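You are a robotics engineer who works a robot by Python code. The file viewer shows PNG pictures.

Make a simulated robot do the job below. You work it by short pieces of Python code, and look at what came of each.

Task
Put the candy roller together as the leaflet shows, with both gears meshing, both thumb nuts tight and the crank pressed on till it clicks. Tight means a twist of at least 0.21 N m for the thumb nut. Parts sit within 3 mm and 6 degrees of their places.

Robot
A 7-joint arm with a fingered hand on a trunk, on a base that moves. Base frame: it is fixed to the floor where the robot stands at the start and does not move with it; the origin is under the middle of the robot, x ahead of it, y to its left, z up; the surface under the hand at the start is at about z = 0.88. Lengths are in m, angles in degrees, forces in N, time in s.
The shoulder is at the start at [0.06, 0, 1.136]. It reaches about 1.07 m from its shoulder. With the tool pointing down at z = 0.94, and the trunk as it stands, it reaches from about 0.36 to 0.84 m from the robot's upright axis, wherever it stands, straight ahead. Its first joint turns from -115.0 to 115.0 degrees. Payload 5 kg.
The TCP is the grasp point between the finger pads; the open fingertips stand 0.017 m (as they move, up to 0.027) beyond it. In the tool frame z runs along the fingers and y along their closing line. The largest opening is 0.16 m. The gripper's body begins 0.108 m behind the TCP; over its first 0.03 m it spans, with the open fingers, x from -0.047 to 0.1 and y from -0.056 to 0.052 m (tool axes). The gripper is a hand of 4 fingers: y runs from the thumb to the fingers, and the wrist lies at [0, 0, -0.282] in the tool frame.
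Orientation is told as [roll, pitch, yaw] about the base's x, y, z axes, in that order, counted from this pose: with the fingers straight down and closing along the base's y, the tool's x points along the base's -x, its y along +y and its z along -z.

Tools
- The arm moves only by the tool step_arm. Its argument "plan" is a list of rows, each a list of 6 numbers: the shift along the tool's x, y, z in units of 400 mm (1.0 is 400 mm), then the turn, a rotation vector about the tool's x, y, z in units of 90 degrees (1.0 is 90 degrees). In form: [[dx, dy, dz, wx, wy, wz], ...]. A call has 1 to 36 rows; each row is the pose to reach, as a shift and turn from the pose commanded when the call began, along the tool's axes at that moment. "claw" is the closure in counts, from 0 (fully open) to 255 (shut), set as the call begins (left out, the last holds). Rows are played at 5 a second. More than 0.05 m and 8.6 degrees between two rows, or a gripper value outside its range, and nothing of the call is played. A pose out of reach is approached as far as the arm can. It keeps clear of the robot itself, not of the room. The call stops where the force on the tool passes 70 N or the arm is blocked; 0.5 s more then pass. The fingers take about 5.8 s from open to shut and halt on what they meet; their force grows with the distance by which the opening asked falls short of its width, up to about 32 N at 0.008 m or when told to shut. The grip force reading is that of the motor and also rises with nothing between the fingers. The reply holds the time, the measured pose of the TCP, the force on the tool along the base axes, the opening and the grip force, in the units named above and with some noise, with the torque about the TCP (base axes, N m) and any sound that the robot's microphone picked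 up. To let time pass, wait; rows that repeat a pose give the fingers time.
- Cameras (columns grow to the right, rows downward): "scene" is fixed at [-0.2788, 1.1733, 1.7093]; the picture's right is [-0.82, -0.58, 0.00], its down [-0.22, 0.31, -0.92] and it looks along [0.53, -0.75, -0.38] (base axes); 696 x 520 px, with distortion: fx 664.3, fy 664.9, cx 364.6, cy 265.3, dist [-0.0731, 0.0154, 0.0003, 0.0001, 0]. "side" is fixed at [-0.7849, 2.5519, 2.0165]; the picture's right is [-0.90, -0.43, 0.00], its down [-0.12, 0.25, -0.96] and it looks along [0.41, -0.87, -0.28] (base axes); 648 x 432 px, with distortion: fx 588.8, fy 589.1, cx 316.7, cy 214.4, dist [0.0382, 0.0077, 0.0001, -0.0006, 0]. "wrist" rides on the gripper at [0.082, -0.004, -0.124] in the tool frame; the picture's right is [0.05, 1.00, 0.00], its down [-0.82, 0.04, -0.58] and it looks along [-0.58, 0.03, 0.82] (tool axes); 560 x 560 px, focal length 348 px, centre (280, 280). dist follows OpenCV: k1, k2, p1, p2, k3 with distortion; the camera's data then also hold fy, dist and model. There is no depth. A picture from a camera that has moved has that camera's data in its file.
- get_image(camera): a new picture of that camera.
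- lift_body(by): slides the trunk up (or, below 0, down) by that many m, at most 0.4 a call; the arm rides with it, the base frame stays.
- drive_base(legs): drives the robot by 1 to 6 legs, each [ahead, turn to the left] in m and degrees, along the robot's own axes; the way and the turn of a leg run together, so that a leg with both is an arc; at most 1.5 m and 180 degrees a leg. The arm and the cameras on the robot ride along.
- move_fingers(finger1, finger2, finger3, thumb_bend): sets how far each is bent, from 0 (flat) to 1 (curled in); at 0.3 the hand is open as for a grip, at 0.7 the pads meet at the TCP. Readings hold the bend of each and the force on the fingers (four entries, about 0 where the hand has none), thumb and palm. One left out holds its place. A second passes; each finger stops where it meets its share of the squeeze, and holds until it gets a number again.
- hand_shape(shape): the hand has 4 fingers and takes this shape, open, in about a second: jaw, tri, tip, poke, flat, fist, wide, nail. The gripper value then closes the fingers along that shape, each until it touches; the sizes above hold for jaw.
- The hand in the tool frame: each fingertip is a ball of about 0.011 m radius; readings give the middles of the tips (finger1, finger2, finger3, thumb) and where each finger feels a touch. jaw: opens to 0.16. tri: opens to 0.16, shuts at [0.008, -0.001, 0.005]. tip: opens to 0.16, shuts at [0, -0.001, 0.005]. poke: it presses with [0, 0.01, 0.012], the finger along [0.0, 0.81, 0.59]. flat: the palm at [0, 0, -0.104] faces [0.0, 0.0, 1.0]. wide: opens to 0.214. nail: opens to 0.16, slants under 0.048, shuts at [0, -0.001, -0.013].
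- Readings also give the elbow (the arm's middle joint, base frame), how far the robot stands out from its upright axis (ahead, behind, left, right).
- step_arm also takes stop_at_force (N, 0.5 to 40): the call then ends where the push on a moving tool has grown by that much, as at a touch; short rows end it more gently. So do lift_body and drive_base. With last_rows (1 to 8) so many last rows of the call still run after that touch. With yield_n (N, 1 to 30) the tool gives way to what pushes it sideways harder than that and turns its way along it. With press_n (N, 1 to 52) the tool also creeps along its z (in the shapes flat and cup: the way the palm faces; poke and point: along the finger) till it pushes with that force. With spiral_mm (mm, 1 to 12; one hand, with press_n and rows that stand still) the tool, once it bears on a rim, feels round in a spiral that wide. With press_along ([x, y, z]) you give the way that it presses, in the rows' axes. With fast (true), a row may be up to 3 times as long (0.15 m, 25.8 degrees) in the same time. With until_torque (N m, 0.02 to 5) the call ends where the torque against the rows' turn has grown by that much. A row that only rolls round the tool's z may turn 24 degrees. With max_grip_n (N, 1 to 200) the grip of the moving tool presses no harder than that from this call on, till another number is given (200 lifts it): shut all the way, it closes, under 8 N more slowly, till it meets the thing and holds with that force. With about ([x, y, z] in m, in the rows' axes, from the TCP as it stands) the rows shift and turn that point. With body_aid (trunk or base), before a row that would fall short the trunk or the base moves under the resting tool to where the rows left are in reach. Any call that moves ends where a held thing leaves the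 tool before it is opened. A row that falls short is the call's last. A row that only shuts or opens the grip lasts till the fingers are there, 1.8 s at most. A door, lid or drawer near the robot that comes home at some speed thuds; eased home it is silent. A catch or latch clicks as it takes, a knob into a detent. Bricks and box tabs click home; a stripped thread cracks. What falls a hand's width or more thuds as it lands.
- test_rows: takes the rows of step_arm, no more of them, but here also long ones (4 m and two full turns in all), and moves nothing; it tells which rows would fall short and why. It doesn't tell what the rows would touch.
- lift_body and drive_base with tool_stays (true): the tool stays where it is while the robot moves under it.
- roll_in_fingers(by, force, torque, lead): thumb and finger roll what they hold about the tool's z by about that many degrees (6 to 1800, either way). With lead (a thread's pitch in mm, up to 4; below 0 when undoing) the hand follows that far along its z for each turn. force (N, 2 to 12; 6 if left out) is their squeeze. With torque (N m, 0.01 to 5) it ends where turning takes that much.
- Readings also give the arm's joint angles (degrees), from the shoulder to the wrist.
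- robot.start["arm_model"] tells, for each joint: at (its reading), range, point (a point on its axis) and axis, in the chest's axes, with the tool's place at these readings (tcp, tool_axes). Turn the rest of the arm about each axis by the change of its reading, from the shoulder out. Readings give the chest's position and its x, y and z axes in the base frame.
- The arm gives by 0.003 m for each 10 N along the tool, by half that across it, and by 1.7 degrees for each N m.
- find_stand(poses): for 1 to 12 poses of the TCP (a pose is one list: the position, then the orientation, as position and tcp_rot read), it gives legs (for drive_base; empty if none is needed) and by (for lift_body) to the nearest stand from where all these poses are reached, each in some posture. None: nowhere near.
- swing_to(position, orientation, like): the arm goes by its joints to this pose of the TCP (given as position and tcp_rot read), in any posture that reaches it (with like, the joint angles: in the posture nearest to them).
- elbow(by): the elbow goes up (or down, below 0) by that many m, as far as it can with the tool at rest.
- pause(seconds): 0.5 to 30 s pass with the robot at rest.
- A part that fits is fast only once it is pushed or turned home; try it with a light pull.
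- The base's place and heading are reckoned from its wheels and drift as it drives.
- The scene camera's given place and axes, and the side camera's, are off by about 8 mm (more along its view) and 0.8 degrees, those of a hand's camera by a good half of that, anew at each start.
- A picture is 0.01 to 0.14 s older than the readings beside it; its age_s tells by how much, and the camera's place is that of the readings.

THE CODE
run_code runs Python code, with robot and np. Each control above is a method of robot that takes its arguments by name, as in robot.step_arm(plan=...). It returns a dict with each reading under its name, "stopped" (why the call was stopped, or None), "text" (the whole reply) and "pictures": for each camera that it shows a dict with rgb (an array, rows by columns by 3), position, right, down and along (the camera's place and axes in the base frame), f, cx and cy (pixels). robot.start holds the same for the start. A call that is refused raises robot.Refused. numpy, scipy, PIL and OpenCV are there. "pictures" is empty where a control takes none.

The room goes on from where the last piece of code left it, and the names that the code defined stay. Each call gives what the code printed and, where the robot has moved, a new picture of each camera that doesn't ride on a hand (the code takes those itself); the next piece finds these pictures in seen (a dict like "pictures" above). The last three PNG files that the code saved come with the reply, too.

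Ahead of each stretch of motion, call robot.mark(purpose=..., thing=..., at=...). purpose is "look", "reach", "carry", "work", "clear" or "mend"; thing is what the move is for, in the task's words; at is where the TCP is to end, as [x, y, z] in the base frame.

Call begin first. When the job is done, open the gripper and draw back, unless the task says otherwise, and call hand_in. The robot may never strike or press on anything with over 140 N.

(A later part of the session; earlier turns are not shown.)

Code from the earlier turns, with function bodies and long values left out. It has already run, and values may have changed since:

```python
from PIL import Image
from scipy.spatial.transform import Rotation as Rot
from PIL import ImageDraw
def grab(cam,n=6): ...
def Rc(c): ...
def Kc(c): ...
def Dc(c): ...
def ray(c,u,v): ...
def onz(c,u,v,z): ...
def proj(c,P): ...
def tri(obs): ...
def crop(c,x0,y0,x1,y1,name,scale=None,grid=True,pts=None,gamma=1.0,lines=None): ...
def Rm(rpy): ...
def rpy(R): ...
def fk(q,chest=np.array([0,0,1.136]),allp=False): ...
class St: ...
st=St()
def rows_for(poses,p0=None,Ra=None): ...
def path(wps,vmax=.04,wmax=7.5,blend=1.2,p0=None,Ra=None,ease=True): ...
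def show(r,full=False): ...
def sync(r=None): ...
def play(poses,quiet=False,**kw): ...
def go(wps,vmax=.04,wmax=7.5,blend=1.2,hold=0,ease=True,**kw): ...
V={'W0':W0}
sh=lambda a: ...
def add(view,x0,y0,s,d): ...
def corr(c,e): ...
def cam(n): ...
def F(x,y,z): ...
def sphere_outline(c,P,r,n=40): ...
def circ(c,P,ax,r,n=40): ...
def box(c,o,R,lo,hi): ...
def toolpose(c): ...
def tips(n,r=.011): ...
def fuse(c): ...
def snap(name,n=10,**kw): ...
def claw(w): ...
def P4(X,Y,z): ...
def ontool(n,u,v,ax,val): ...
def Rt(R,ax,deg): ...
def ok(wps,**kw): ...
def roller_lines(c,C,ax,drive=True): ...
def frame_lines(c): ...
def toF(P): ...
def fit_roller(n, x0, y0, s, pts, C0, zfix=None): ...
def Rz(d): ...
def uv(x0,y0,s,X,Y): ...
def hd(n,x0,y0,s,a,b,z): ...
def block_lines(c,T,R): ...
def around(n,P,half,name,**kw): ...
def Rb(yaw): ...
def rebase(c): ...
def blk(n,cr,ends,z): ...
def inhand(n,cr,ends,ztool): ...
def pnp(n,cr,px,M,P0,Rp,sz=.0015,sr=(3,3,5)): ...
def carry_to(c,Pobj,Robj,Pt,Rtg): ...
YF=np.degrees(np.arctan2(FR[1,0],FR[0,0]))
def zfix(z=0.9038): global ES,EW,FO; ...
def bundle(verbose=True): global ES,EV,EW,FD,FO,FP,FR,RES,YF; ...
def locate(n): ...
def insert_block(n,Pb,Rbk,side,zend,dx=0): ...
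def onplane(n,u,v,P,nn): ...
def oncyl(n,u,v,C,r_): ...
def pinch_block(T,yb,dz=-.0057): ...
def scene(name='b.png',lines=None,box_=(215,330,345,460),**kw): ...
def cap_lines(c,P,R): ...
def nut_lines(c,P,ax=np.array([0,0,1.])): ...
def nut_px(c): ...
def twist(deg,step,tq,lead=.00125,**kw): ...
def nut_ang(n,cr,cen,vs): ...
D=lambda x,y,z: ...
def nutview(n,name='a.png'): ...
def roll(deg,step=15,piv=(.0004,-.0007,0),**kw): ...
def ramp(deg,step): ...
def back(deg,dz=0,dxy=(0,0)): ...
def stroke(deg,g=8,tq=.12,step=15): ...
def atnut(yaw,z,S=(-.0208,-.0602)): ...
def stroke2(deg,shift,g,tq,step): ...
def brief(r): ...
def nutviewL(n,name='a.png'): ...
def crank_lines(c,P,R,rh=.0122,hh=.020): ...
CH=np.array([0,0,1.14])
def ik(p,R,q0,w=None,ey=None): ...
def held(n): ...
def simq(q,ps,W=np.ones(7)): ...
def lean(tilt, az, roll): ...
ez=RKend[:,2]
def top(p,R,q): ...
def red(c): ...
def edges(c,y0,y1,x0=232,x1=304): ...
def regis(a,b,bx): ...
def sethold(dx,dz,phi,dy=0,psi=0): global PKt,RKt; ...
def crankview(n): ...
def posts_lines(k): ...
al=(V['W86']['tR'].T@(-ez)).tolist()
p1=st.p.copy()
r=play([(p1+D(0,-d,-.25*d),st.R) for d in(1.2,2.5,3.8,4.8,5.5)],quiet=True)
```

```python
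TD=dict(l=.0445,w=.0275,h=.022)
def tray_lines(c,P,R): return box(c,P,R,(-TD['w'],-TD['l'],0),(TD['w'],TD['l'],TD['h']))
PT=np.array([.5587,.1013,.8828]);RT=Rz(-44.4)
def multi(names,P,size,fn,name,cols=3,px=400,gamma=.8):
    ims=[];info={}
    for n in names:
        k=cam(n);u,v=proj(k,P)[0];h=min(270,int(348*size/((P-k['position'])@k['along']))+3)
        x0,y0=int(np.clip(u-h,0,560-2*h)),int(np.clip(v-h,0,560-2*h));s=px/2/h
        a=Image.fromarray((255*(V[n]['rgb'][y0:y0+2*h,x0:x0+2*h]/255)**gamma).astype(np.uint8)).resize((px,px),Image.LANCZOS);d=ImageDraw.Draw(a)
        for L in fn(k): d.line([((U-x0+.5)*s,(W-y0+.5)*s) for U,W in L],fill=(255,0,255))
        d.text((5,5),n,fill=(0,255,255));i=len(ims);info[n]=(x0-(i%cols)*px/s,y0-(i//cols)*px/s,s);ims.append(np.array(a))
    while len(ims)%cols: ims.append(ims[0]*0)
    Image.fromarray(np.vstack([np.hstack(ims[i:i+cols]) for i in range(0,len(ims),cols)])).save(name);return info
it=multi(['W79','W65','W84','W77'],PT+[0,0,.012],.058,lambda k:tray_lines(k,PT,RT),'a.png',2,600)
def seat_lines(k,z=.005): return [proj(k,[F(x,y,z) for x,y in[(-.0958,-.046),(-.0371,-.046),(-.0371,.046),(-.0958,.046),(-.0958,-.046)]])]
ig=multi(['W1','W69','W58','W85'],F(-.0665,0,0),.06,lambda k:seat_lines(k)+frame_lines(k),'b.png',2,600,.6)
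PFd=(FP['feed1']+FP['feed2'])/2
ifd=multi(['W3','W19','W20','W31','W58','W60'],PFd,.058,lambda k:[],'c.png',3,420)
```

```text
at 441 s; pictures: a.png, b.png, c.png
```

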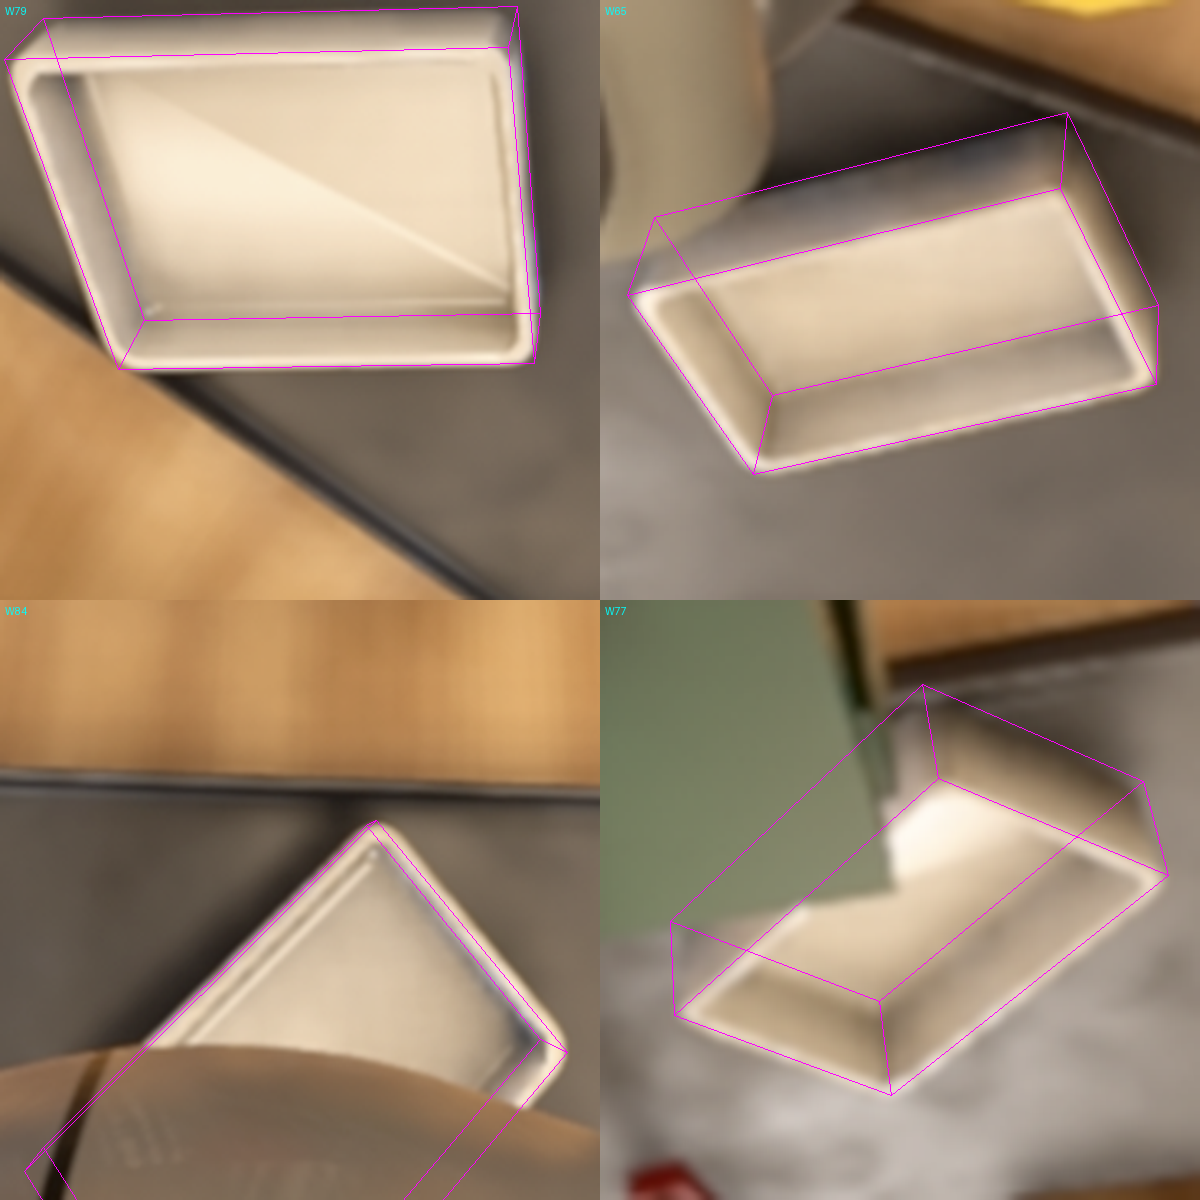

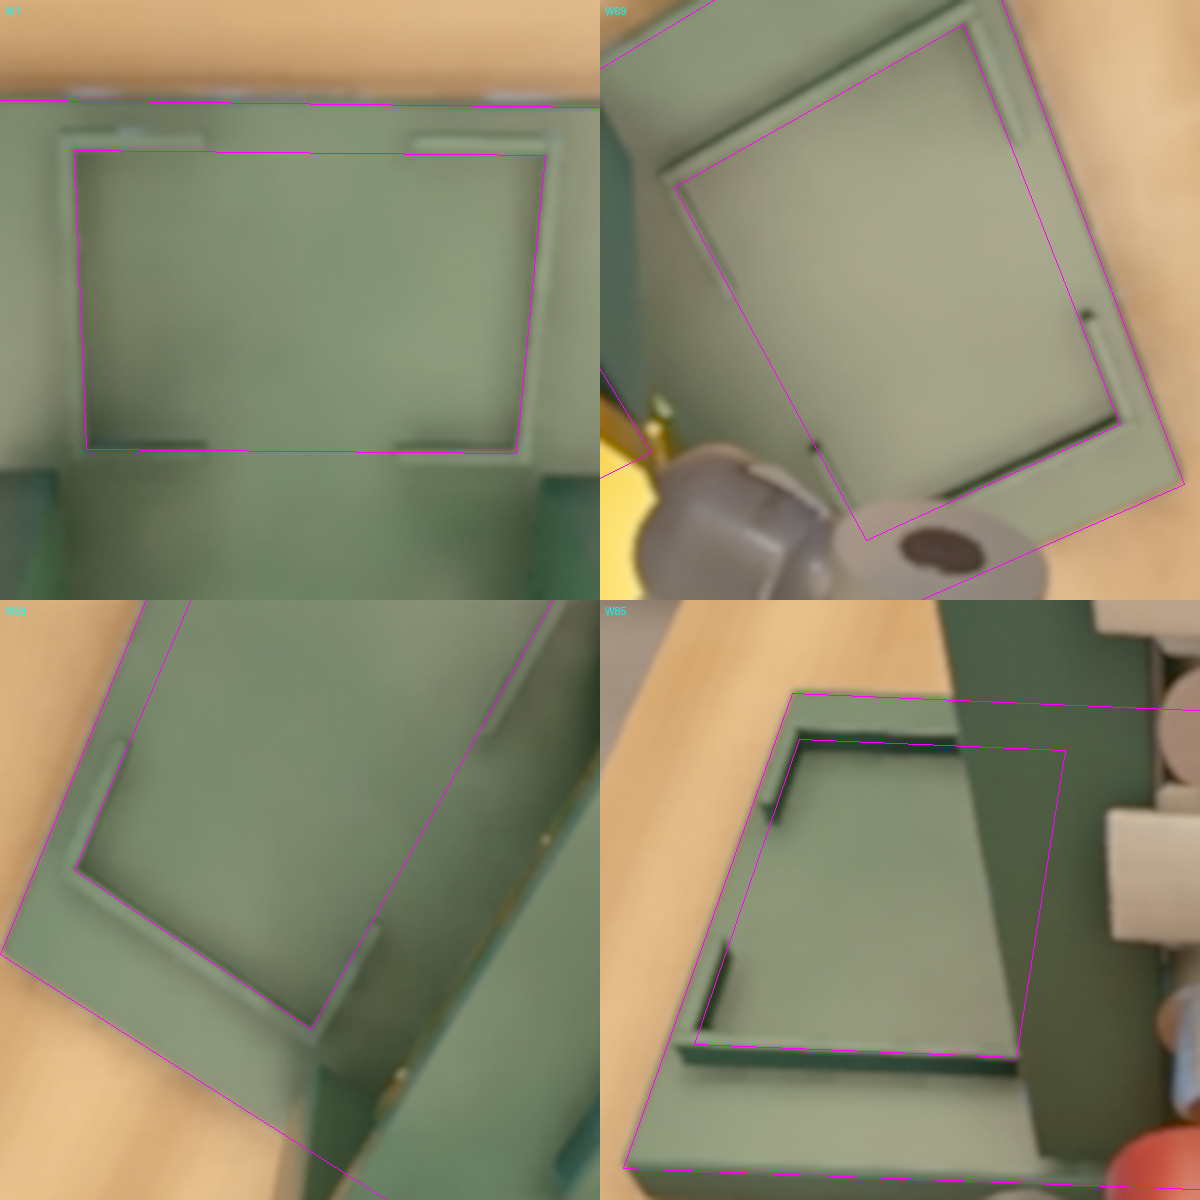

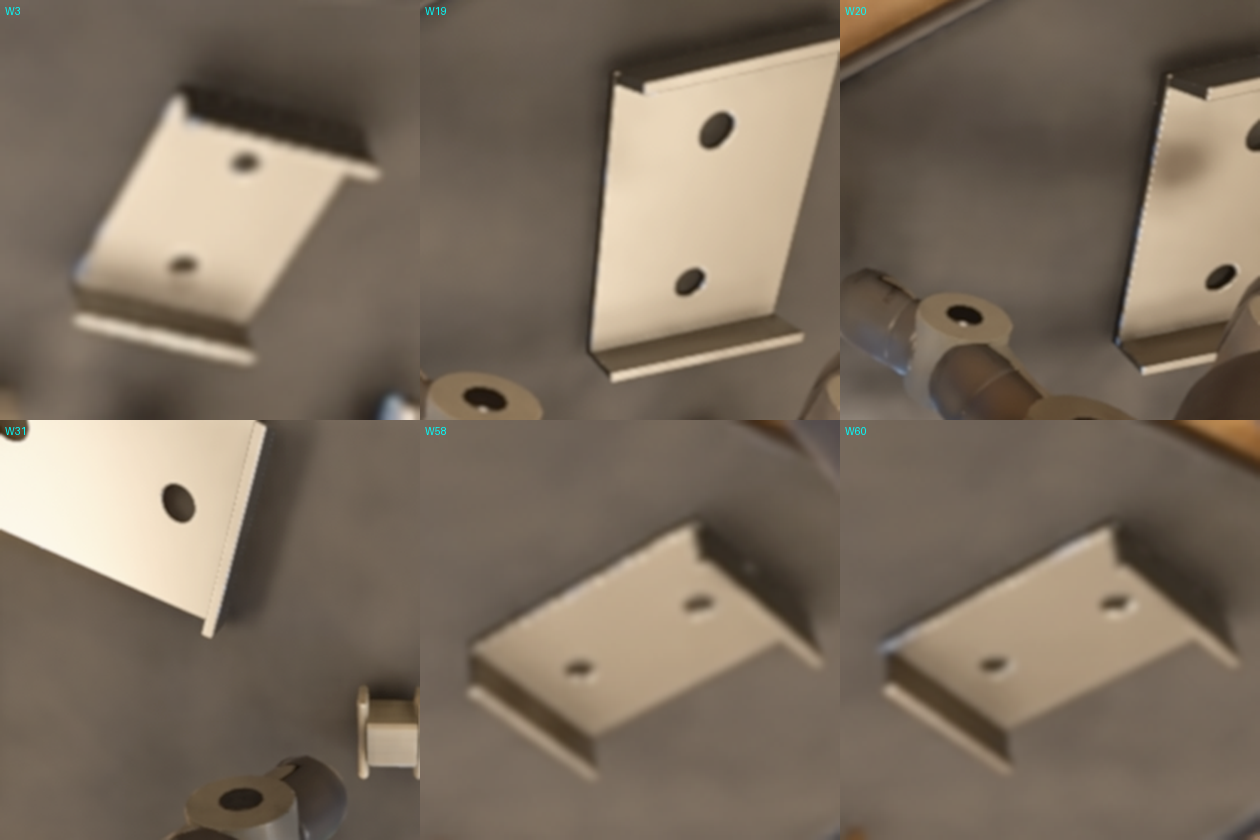

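```python
TD.update(l=.045,w=.028);PT=np.array([.5589,.1013,.8828]);RT=Rz(-44.2)
rebase(V['W89']);st.p=st.p+D(0,-4,-1.2);p1=st.p.copy()
RGT=Rm([0,-17,-44.2]);PGT=PT+[0,0,.0165]-RGT[:,2]*.011
wps=[(p1+D(0,-25,8),st.R),([.545,.17,.99],lean(42,-5,-72)),(PGT+[0,0,.055],RGT),(PGT+[0,0,.035],RGT)]
ps=[(p1+D(0,1.5,.5),st.R)]*2+path(wps,vmax=.016,wmax=7.5)
Q=simq(st.r['joint angles'],ps);print([fk(q,CH,True)[2][3].round(2) for q in Q[::4]],min(min((p+R@[s*.03,.125,-.01])[2] for s in(1,-1)) for p,R in ps[5:]))
t=robot.test_rows(plan=rows_for(ps))['text'].split('\n')[0];print(t,len(ps))
if t.startswith('every') and min(fk(q,CH,True)[2][3][2] for q in Q)>1.33:
    robot.mark(purpose='reach',thing='tray',at=PGT.tolist())
    r=play(ps,claw=claw(.102),quiet=True);brief(r);print(r['fingertips'],r['elbow'])
    c=snap('W90');cr=around('W90',PT+[0,0,.01],130,'a.png',lines=tray_lines(cam('W90'),PT,RT))
    s=scene('c.png',box_=(215,320,375,460))
```

```text
[array([ 0.35, -0.03,  1.39]), array([ 0.34, -0.04,  1.41]), array([ 0.26, -0.01,  1.47]), array([0.22, 0.03, 1.49]), array([0.21, 0.07, 1.49])] 0.945234631156636
every row is in reach 20
None 445.2 [ 0.0117 -0.2484  0.053 ] [0.0, -16.8, -44.0] F [0.1, 0.7, -0.3] T [-0.02, -0.02, 0.03] 0.1009 [0.1, 0.0, 0.1, 0.0, 0.0, 0.0] None {}
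[[0.0297, 0.124, -0.0155], [-0.0001, 0.0605, 0.0062], [-0.0308, 0.1256, -0.0144], [-0.0001, -0.0638, 0.0043]] [0.2168, 0.0957, 1.4852]
fused [0.5568 0.1041 0.9449] [  0.0374 -16.7863 -43.9901] cmd [0.5566 0.1035 0.9448] [  0.  -17.  -44.2]
a.png crop 139 63 4
at 445 s; pictures: scene, side, w.png, a.png, c.png
```

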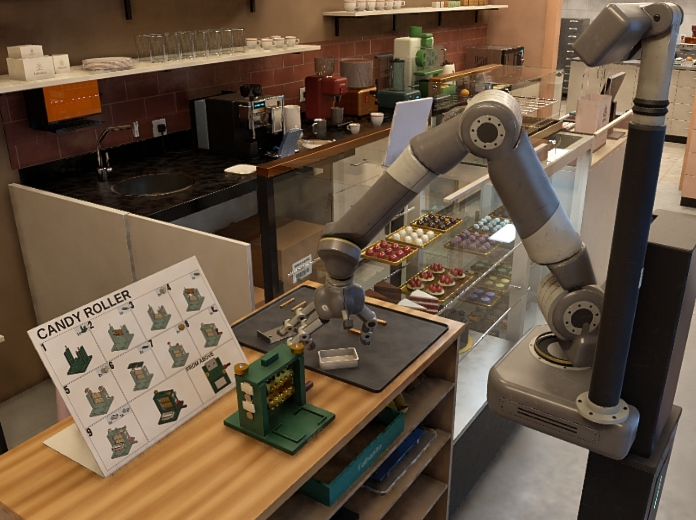

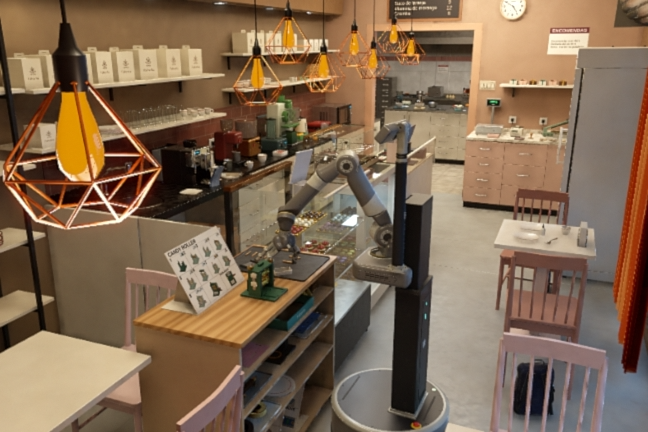

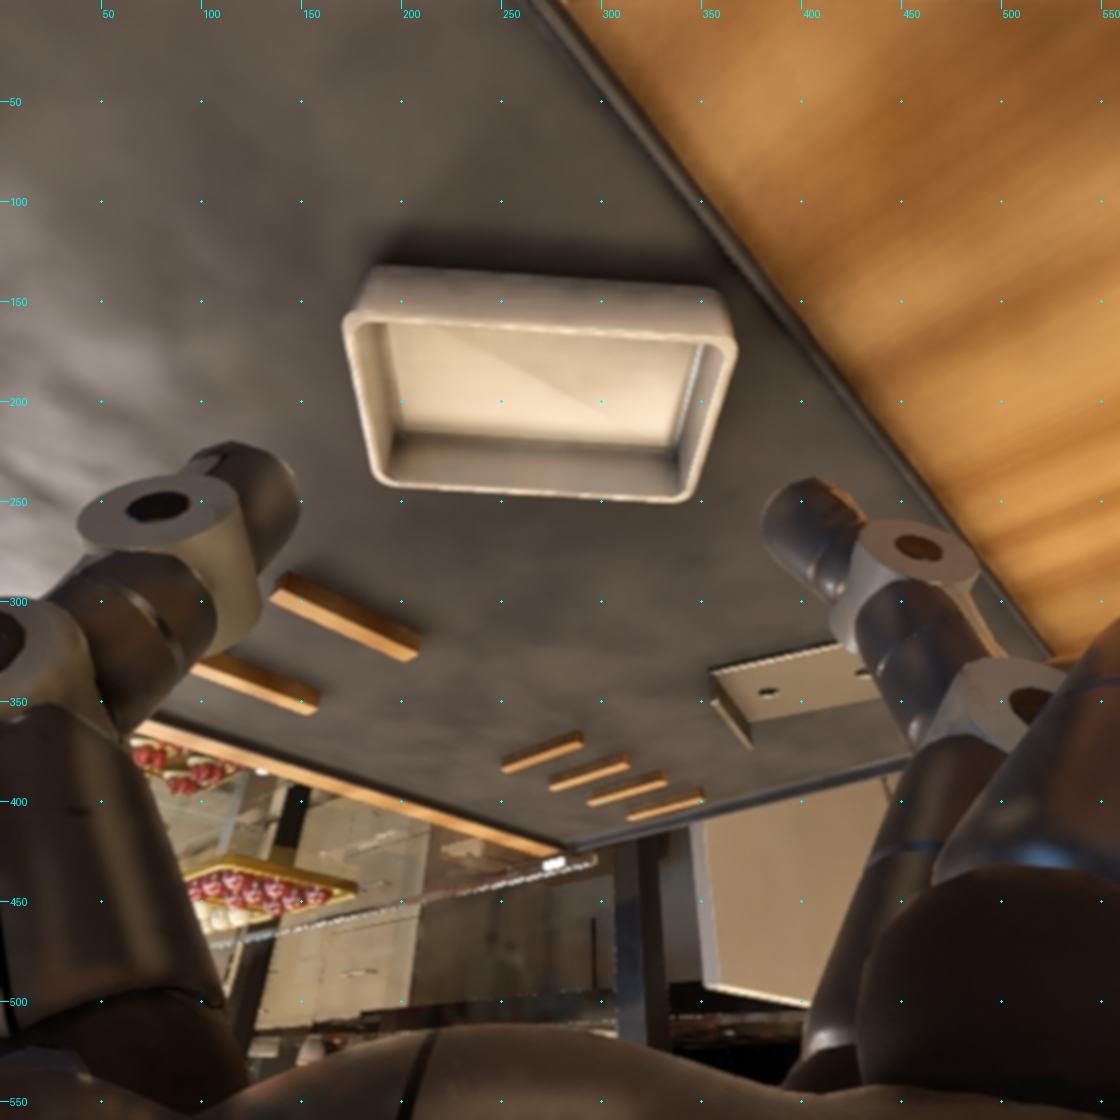

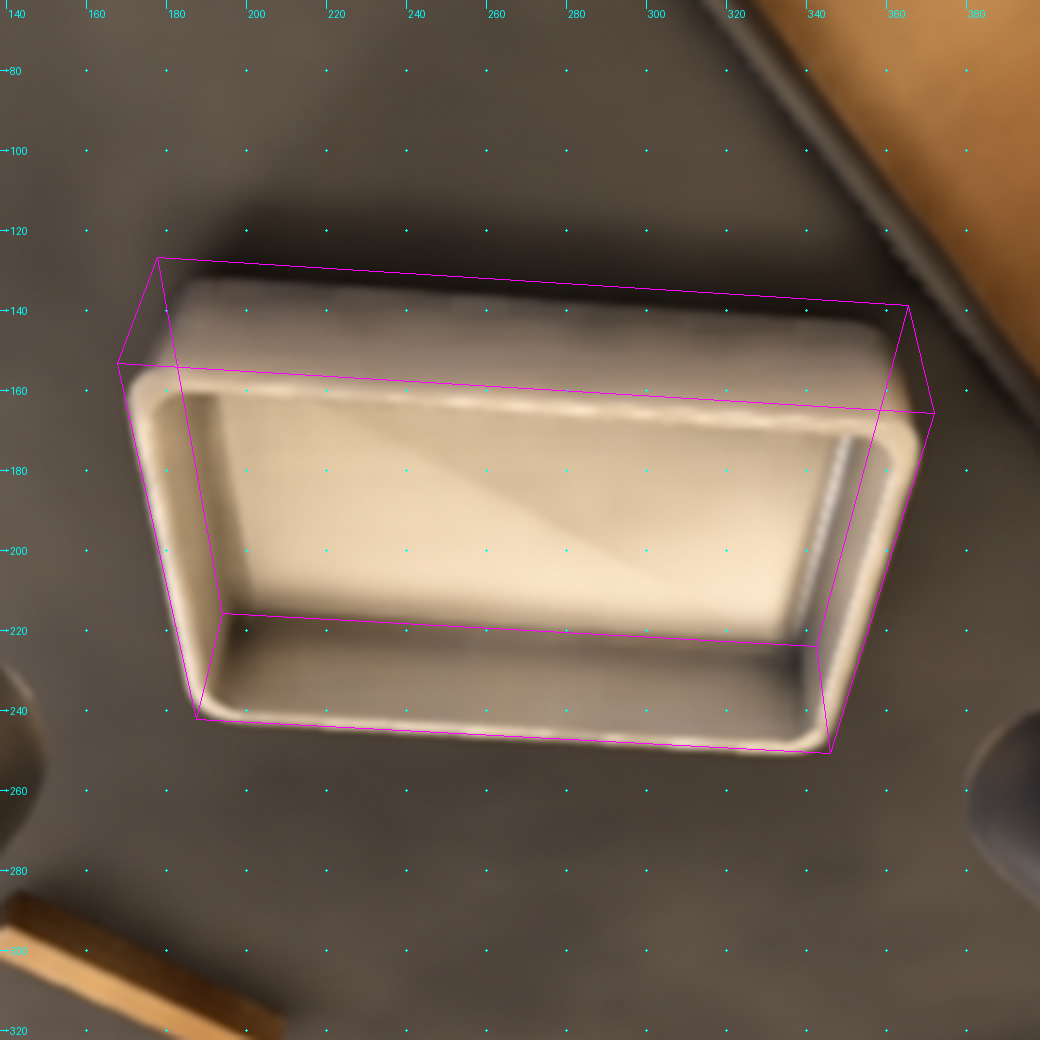

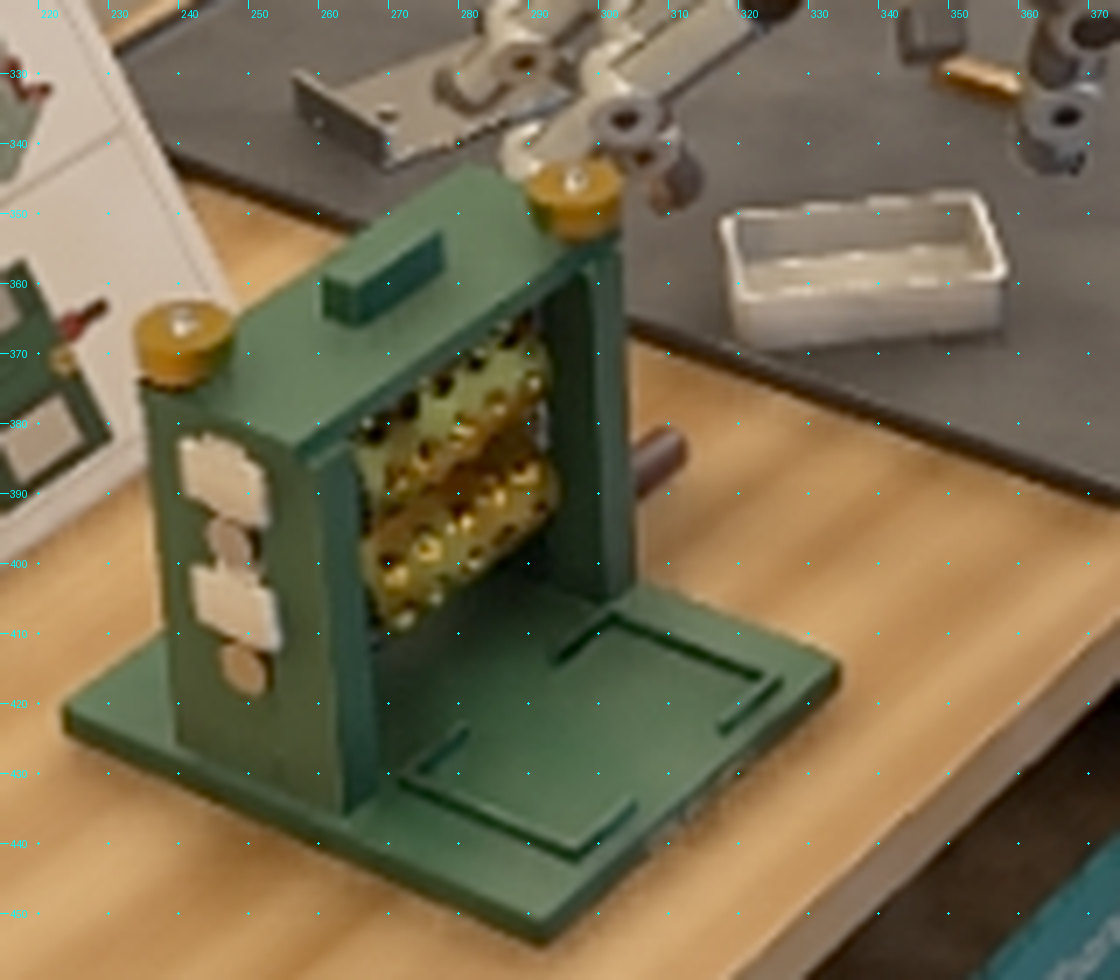

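```python
TD.update(l=.0447,w=.0276);PT=PT+RT[:,0]*.0005;rebase(V['W90'])
PGT=PT+[0,0,.0168]-RGT[:,2]*.0052+RGT[:,1]*.0006
robot.mark(purpose='reach',thing='tray',at=PGT.tolist())
r=go([(PGT,RGT)],vmax=.005,stop_at_force=2,quiet=True);brief(r)
c=snap('W91');print([RT.T@(c['tp']+c['tR']@np.array(t)-PT) for t in r['fingertips']])
around('W91',PT+[0,0,.01],150,'b.png',lines=tray_lines(cam('W91'),PT,RT))
if abs(c['tp'][2]-PGT[2])<.003:
    rebase(c);pg=st.p.copy();PTt=c['tR'].T@(PT-pg);RTt=c['tR'].T@RT
    r=play([(pg,st.R)]*4,claw=255,max_grip_n=9,quiet=True);brief(r)
    if r['finger_force']>3 and r['grip_width']>.07:
        robot.mark(purpose='carry',thing='tray',at=F(-.068,0,.022).tolist())
        r=go([(pg+[0,0,.035],st.R)],vmax=.008,quiet=True);brief(r)
    c=snap('W92')
    def heldT(n): c=V[n];return c['tp']+c['tR']@PTt,c['tR']@RTt
    cr=around('W92',heldT('W92')[0]+[0,0,.01],150,'a.png',lines=tray_lines(cam('W92'),*heldT('W92')));print(r['fingertips'])
```

```text
None 447.6 [ 0.0135 -0.2514  0.0125] [-0.2, -17.0, -44.3] F [0.6, 1.0, -0.1] T [0.04, 0.02, 0.01] 0.1009 [0.0, 0.0, 0.0, 0.0, 0.0, 0.1] None {}
fused [0.5584 0.1015 0.9049] [ -0.1278 -17.0445 -44.329 ] cmd [0.5586 0.1024 0.9046] [  0.  -17.  -44.2]
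[array([-0.0335,  0.1239,  0.0279]), array([0.0011, 0.0603, 0.016 ]), array([0.0246, 0.1254, 0.0446]), array([ 0.0002, -0.064 ,  0.0181])]
b.png crop 118 96 4
None 449.9 [ 0.0134 -0.2513  0.0127] [-0.3, -17.1, -44.3] F [0.0, 0.2, -0.2] T [-0.01, -0.02, 0.02] 0.0846 [0.0, 8.9, 0.0, 0.1, 9.1, 0.0] [None, [0.0, 0.0419, 0.0055], None, [0.0001, -0.0484, 0.0038]] {'mean force': [-0.05, -0.04, 0.0]}
None 451.4 [ 0.0134 -0.2511  0.0479] [-0.1, -16.9, -44.3] F [-0.8, 0.0, -0.1] T [0.04, 0.02, 0.03] 0.098 [0.0, 8.6, 0.1, 0.0, 8.6, 0.0] [None, [-0.0005, 0.042, 0.0061], None, [-0.0002, -0.0477, 0.0047]] {}
fused [0.5585 0.1017 0.9405] [ -0.1059 -16.9998 -44.3271] cmd [0.5584 0.1015 0.9399] [ -0.1278 -17.0445 -44.329 ]
a.png crop 118 96 4
[[0.0305, 0.0948, 0.0052], [0.0001, 0.0501, 0.0052], [-0.0295, 0.0955, 0.0044], [0.0003, -0.0588, 0.0033]]
at 451 s; pictures: scene, side, b.png, w.png, a.png
```

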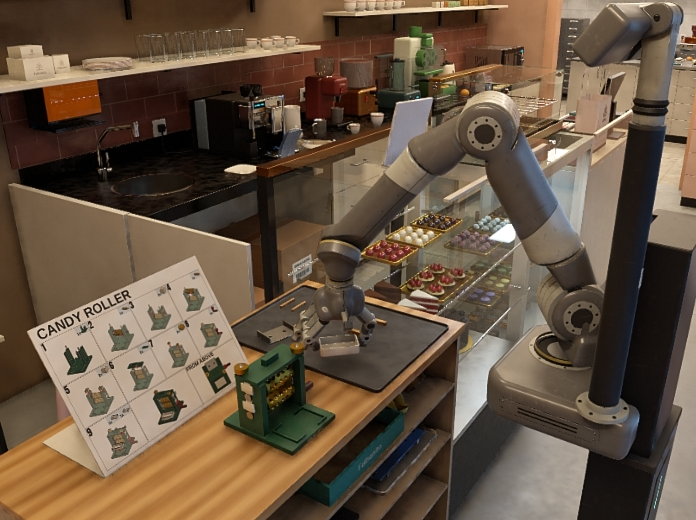

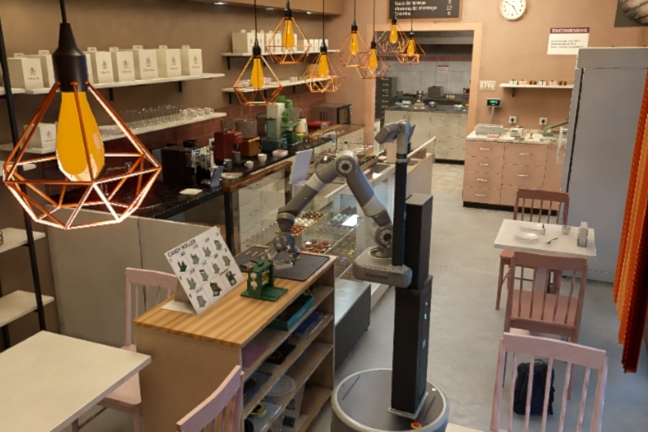

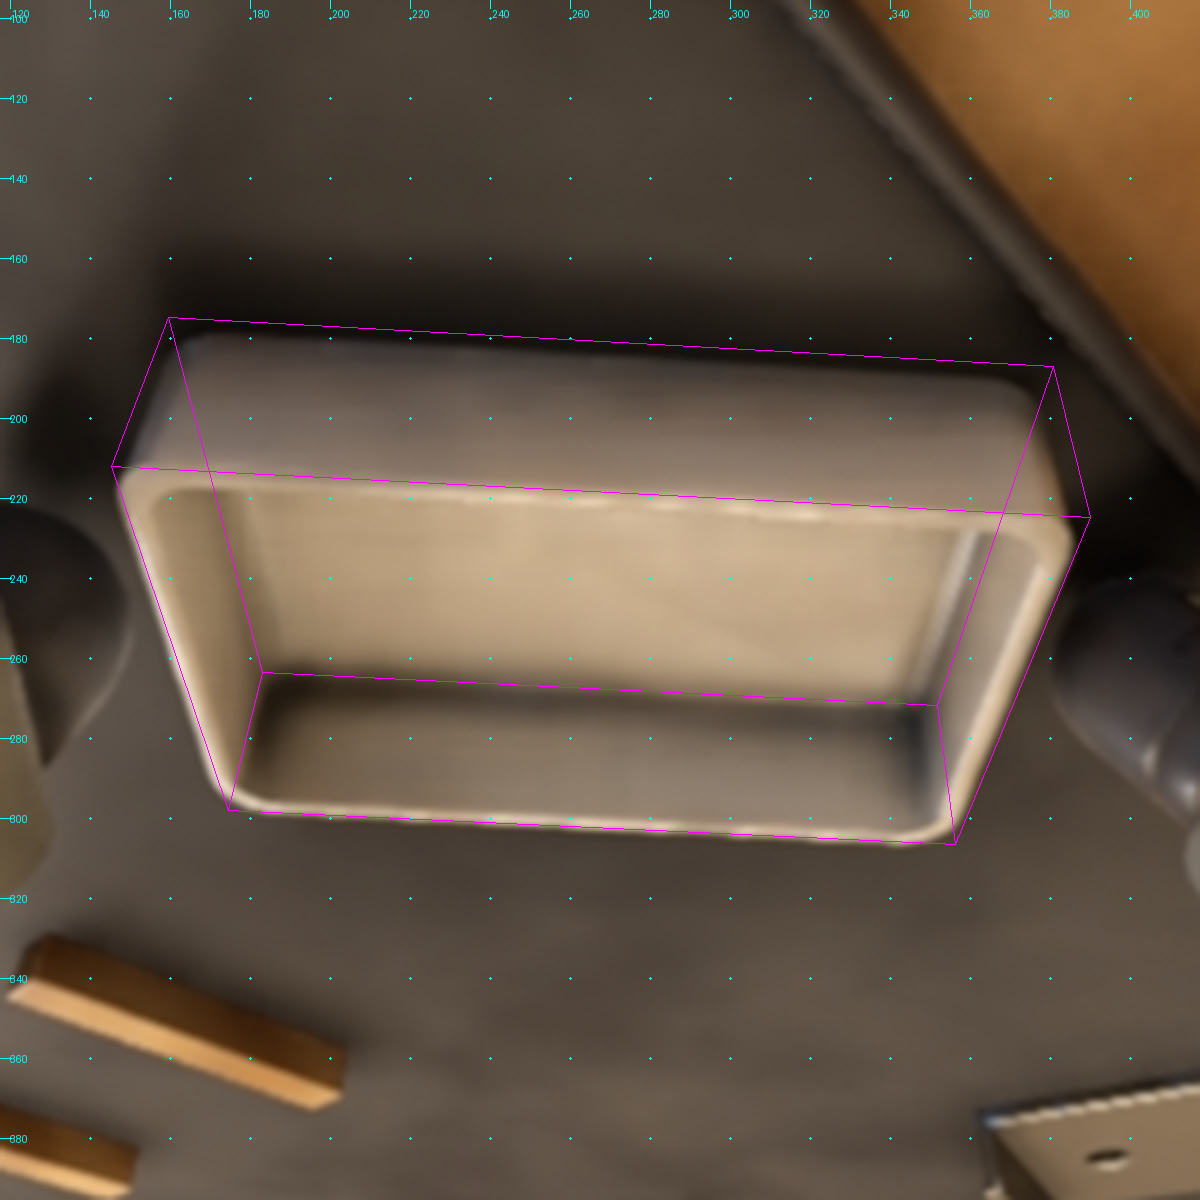

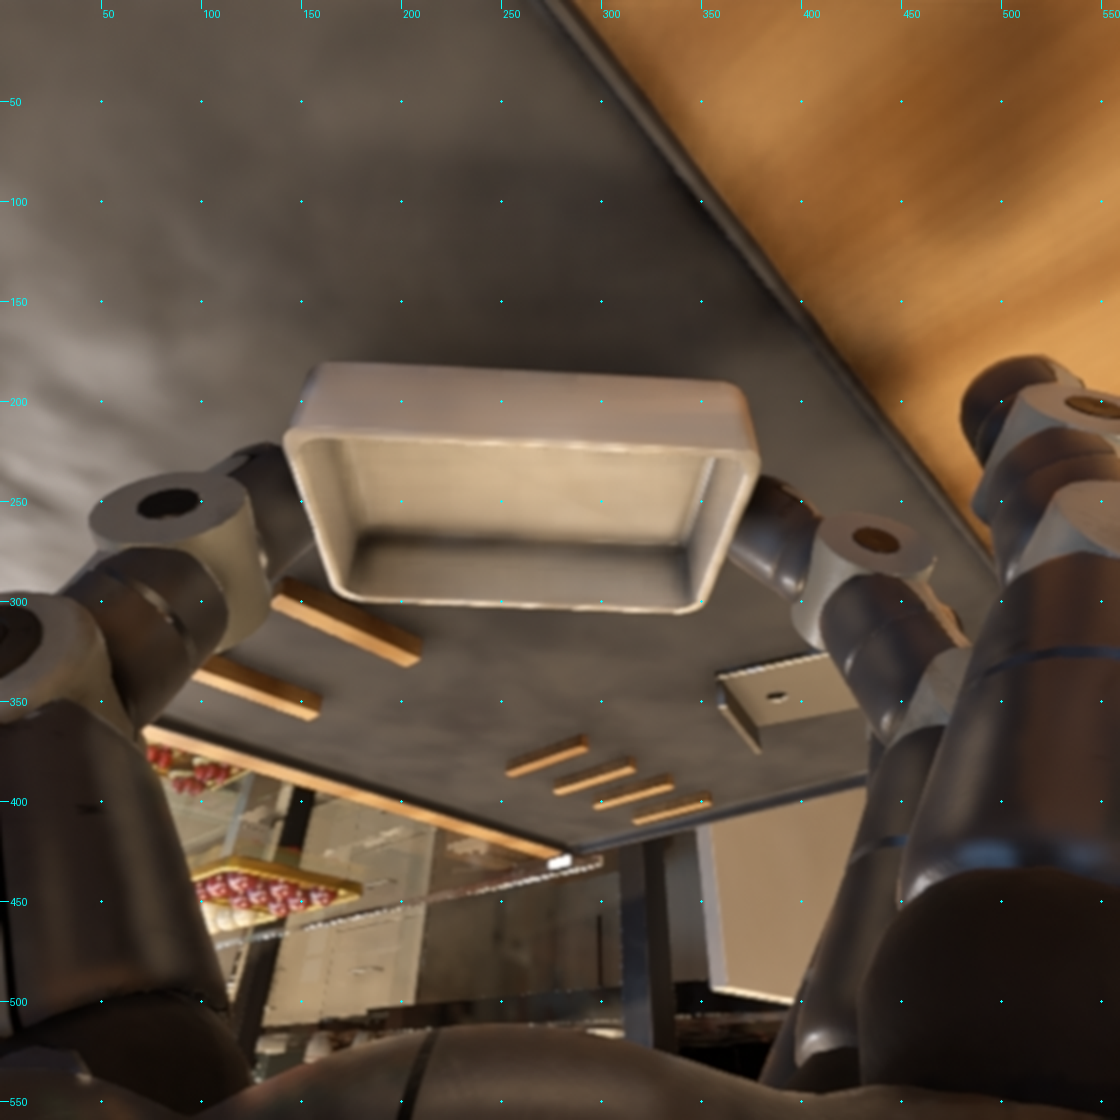

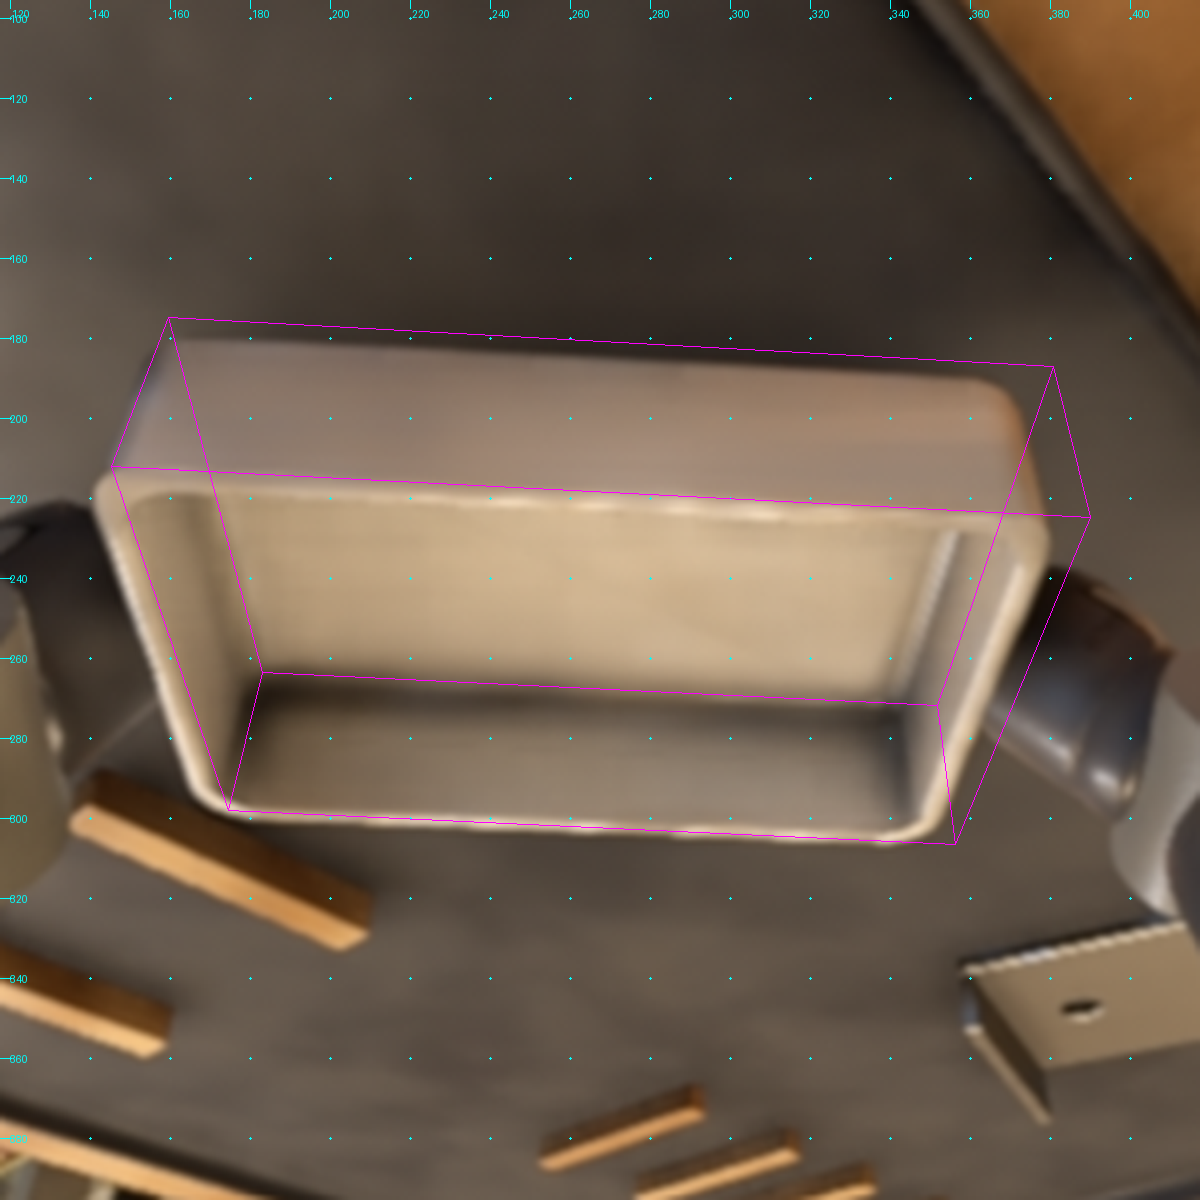

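```python
PTt=PTt+np.array([-.0002,-.0026,0]);RTt=RTt@Rz(.3);rebase(V['W92'])
PTend=F(-.0668,0,0);RET=Rz(YF)@RTt.T;PET=PTend-RET@PTt;print(toF(PET),rpy(RET))
wps=[([.465,.15,.965],[0,-17,-8]),(PET+D(-16,-50,42),RET),(PET+D(-2,0,30),RET),(PET+D(0,0,20),RET)]
pp=path(wps,vmax=.02)
print('max frame-x of hand parts beside frame',max(toF(p+R@np.array(x))[0] for p,R in pp for x in[(-.043,.095,.005),(-.043,.11,-.03),(-.05,.056,-.108),(-.05,-.056,-.108),(-.03,.045,.015)] if toF(p+R@np.array(x))[1]>-.10))
if ok(wps):
    robot.mark(purpose='carry',thing='tray',at=PET.tolist())
    r=play(pp,quiet=True);brief(r);print(r['joint angles'],r['elbow'])
def trayview(n):
    c=snap(n);k=cam(n);P,R=heldT(n);print('tray',toF(P),Rot.from_matrix(Rz(YF).T@R).as_rotvec(degrees=True))
    crop(c,70,90,470,350,'a.png',scale=3,lines=tray_lines(k,P,R)+seat_lines(k,.0062)+frame_lines(k),gamma=.7)
    scene('c.png',box_=(245,365,355,460));return c
c=trayview('W93')
```

```text
[-0.0679  0.0024  0.022 ] [ -0.1278 -17.0445   2.0172]
max frame-x of hand parts beside frame -0.019487266649825603
every row is in reach
None 455.4 [-0.0679  0.0023  0.0416] [-0.1, -16.8, 2.1] F [0.2, -0.2, -1.9] T [0.0, -0.02, 0.02] 0.0979 [0.1, 9.0, 0.0, 0.0, 8.9, 0.1] [None, [0.0006, 0.0417, 0.0058], None, [0.0004, -0.0482, 0.0053]] {}
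[-49.8, 23.9, -3.0, 116.0, -30.8, 34.8, -35.7] [0.187, 0.148, 1.4779]
fused [0.4656 0.3518 0.9331] [ -0.0917 -16.885    2.0915] cmd [0.4658 0.3517 0.9343] [ -0.1278 -17.0445   2.0172]
tray [-0.067   0.0001  0.0188] [0.0356 0.1593 0.0848]
at 455 s; pictures: scene, side, w.png, a.png, c.png
```

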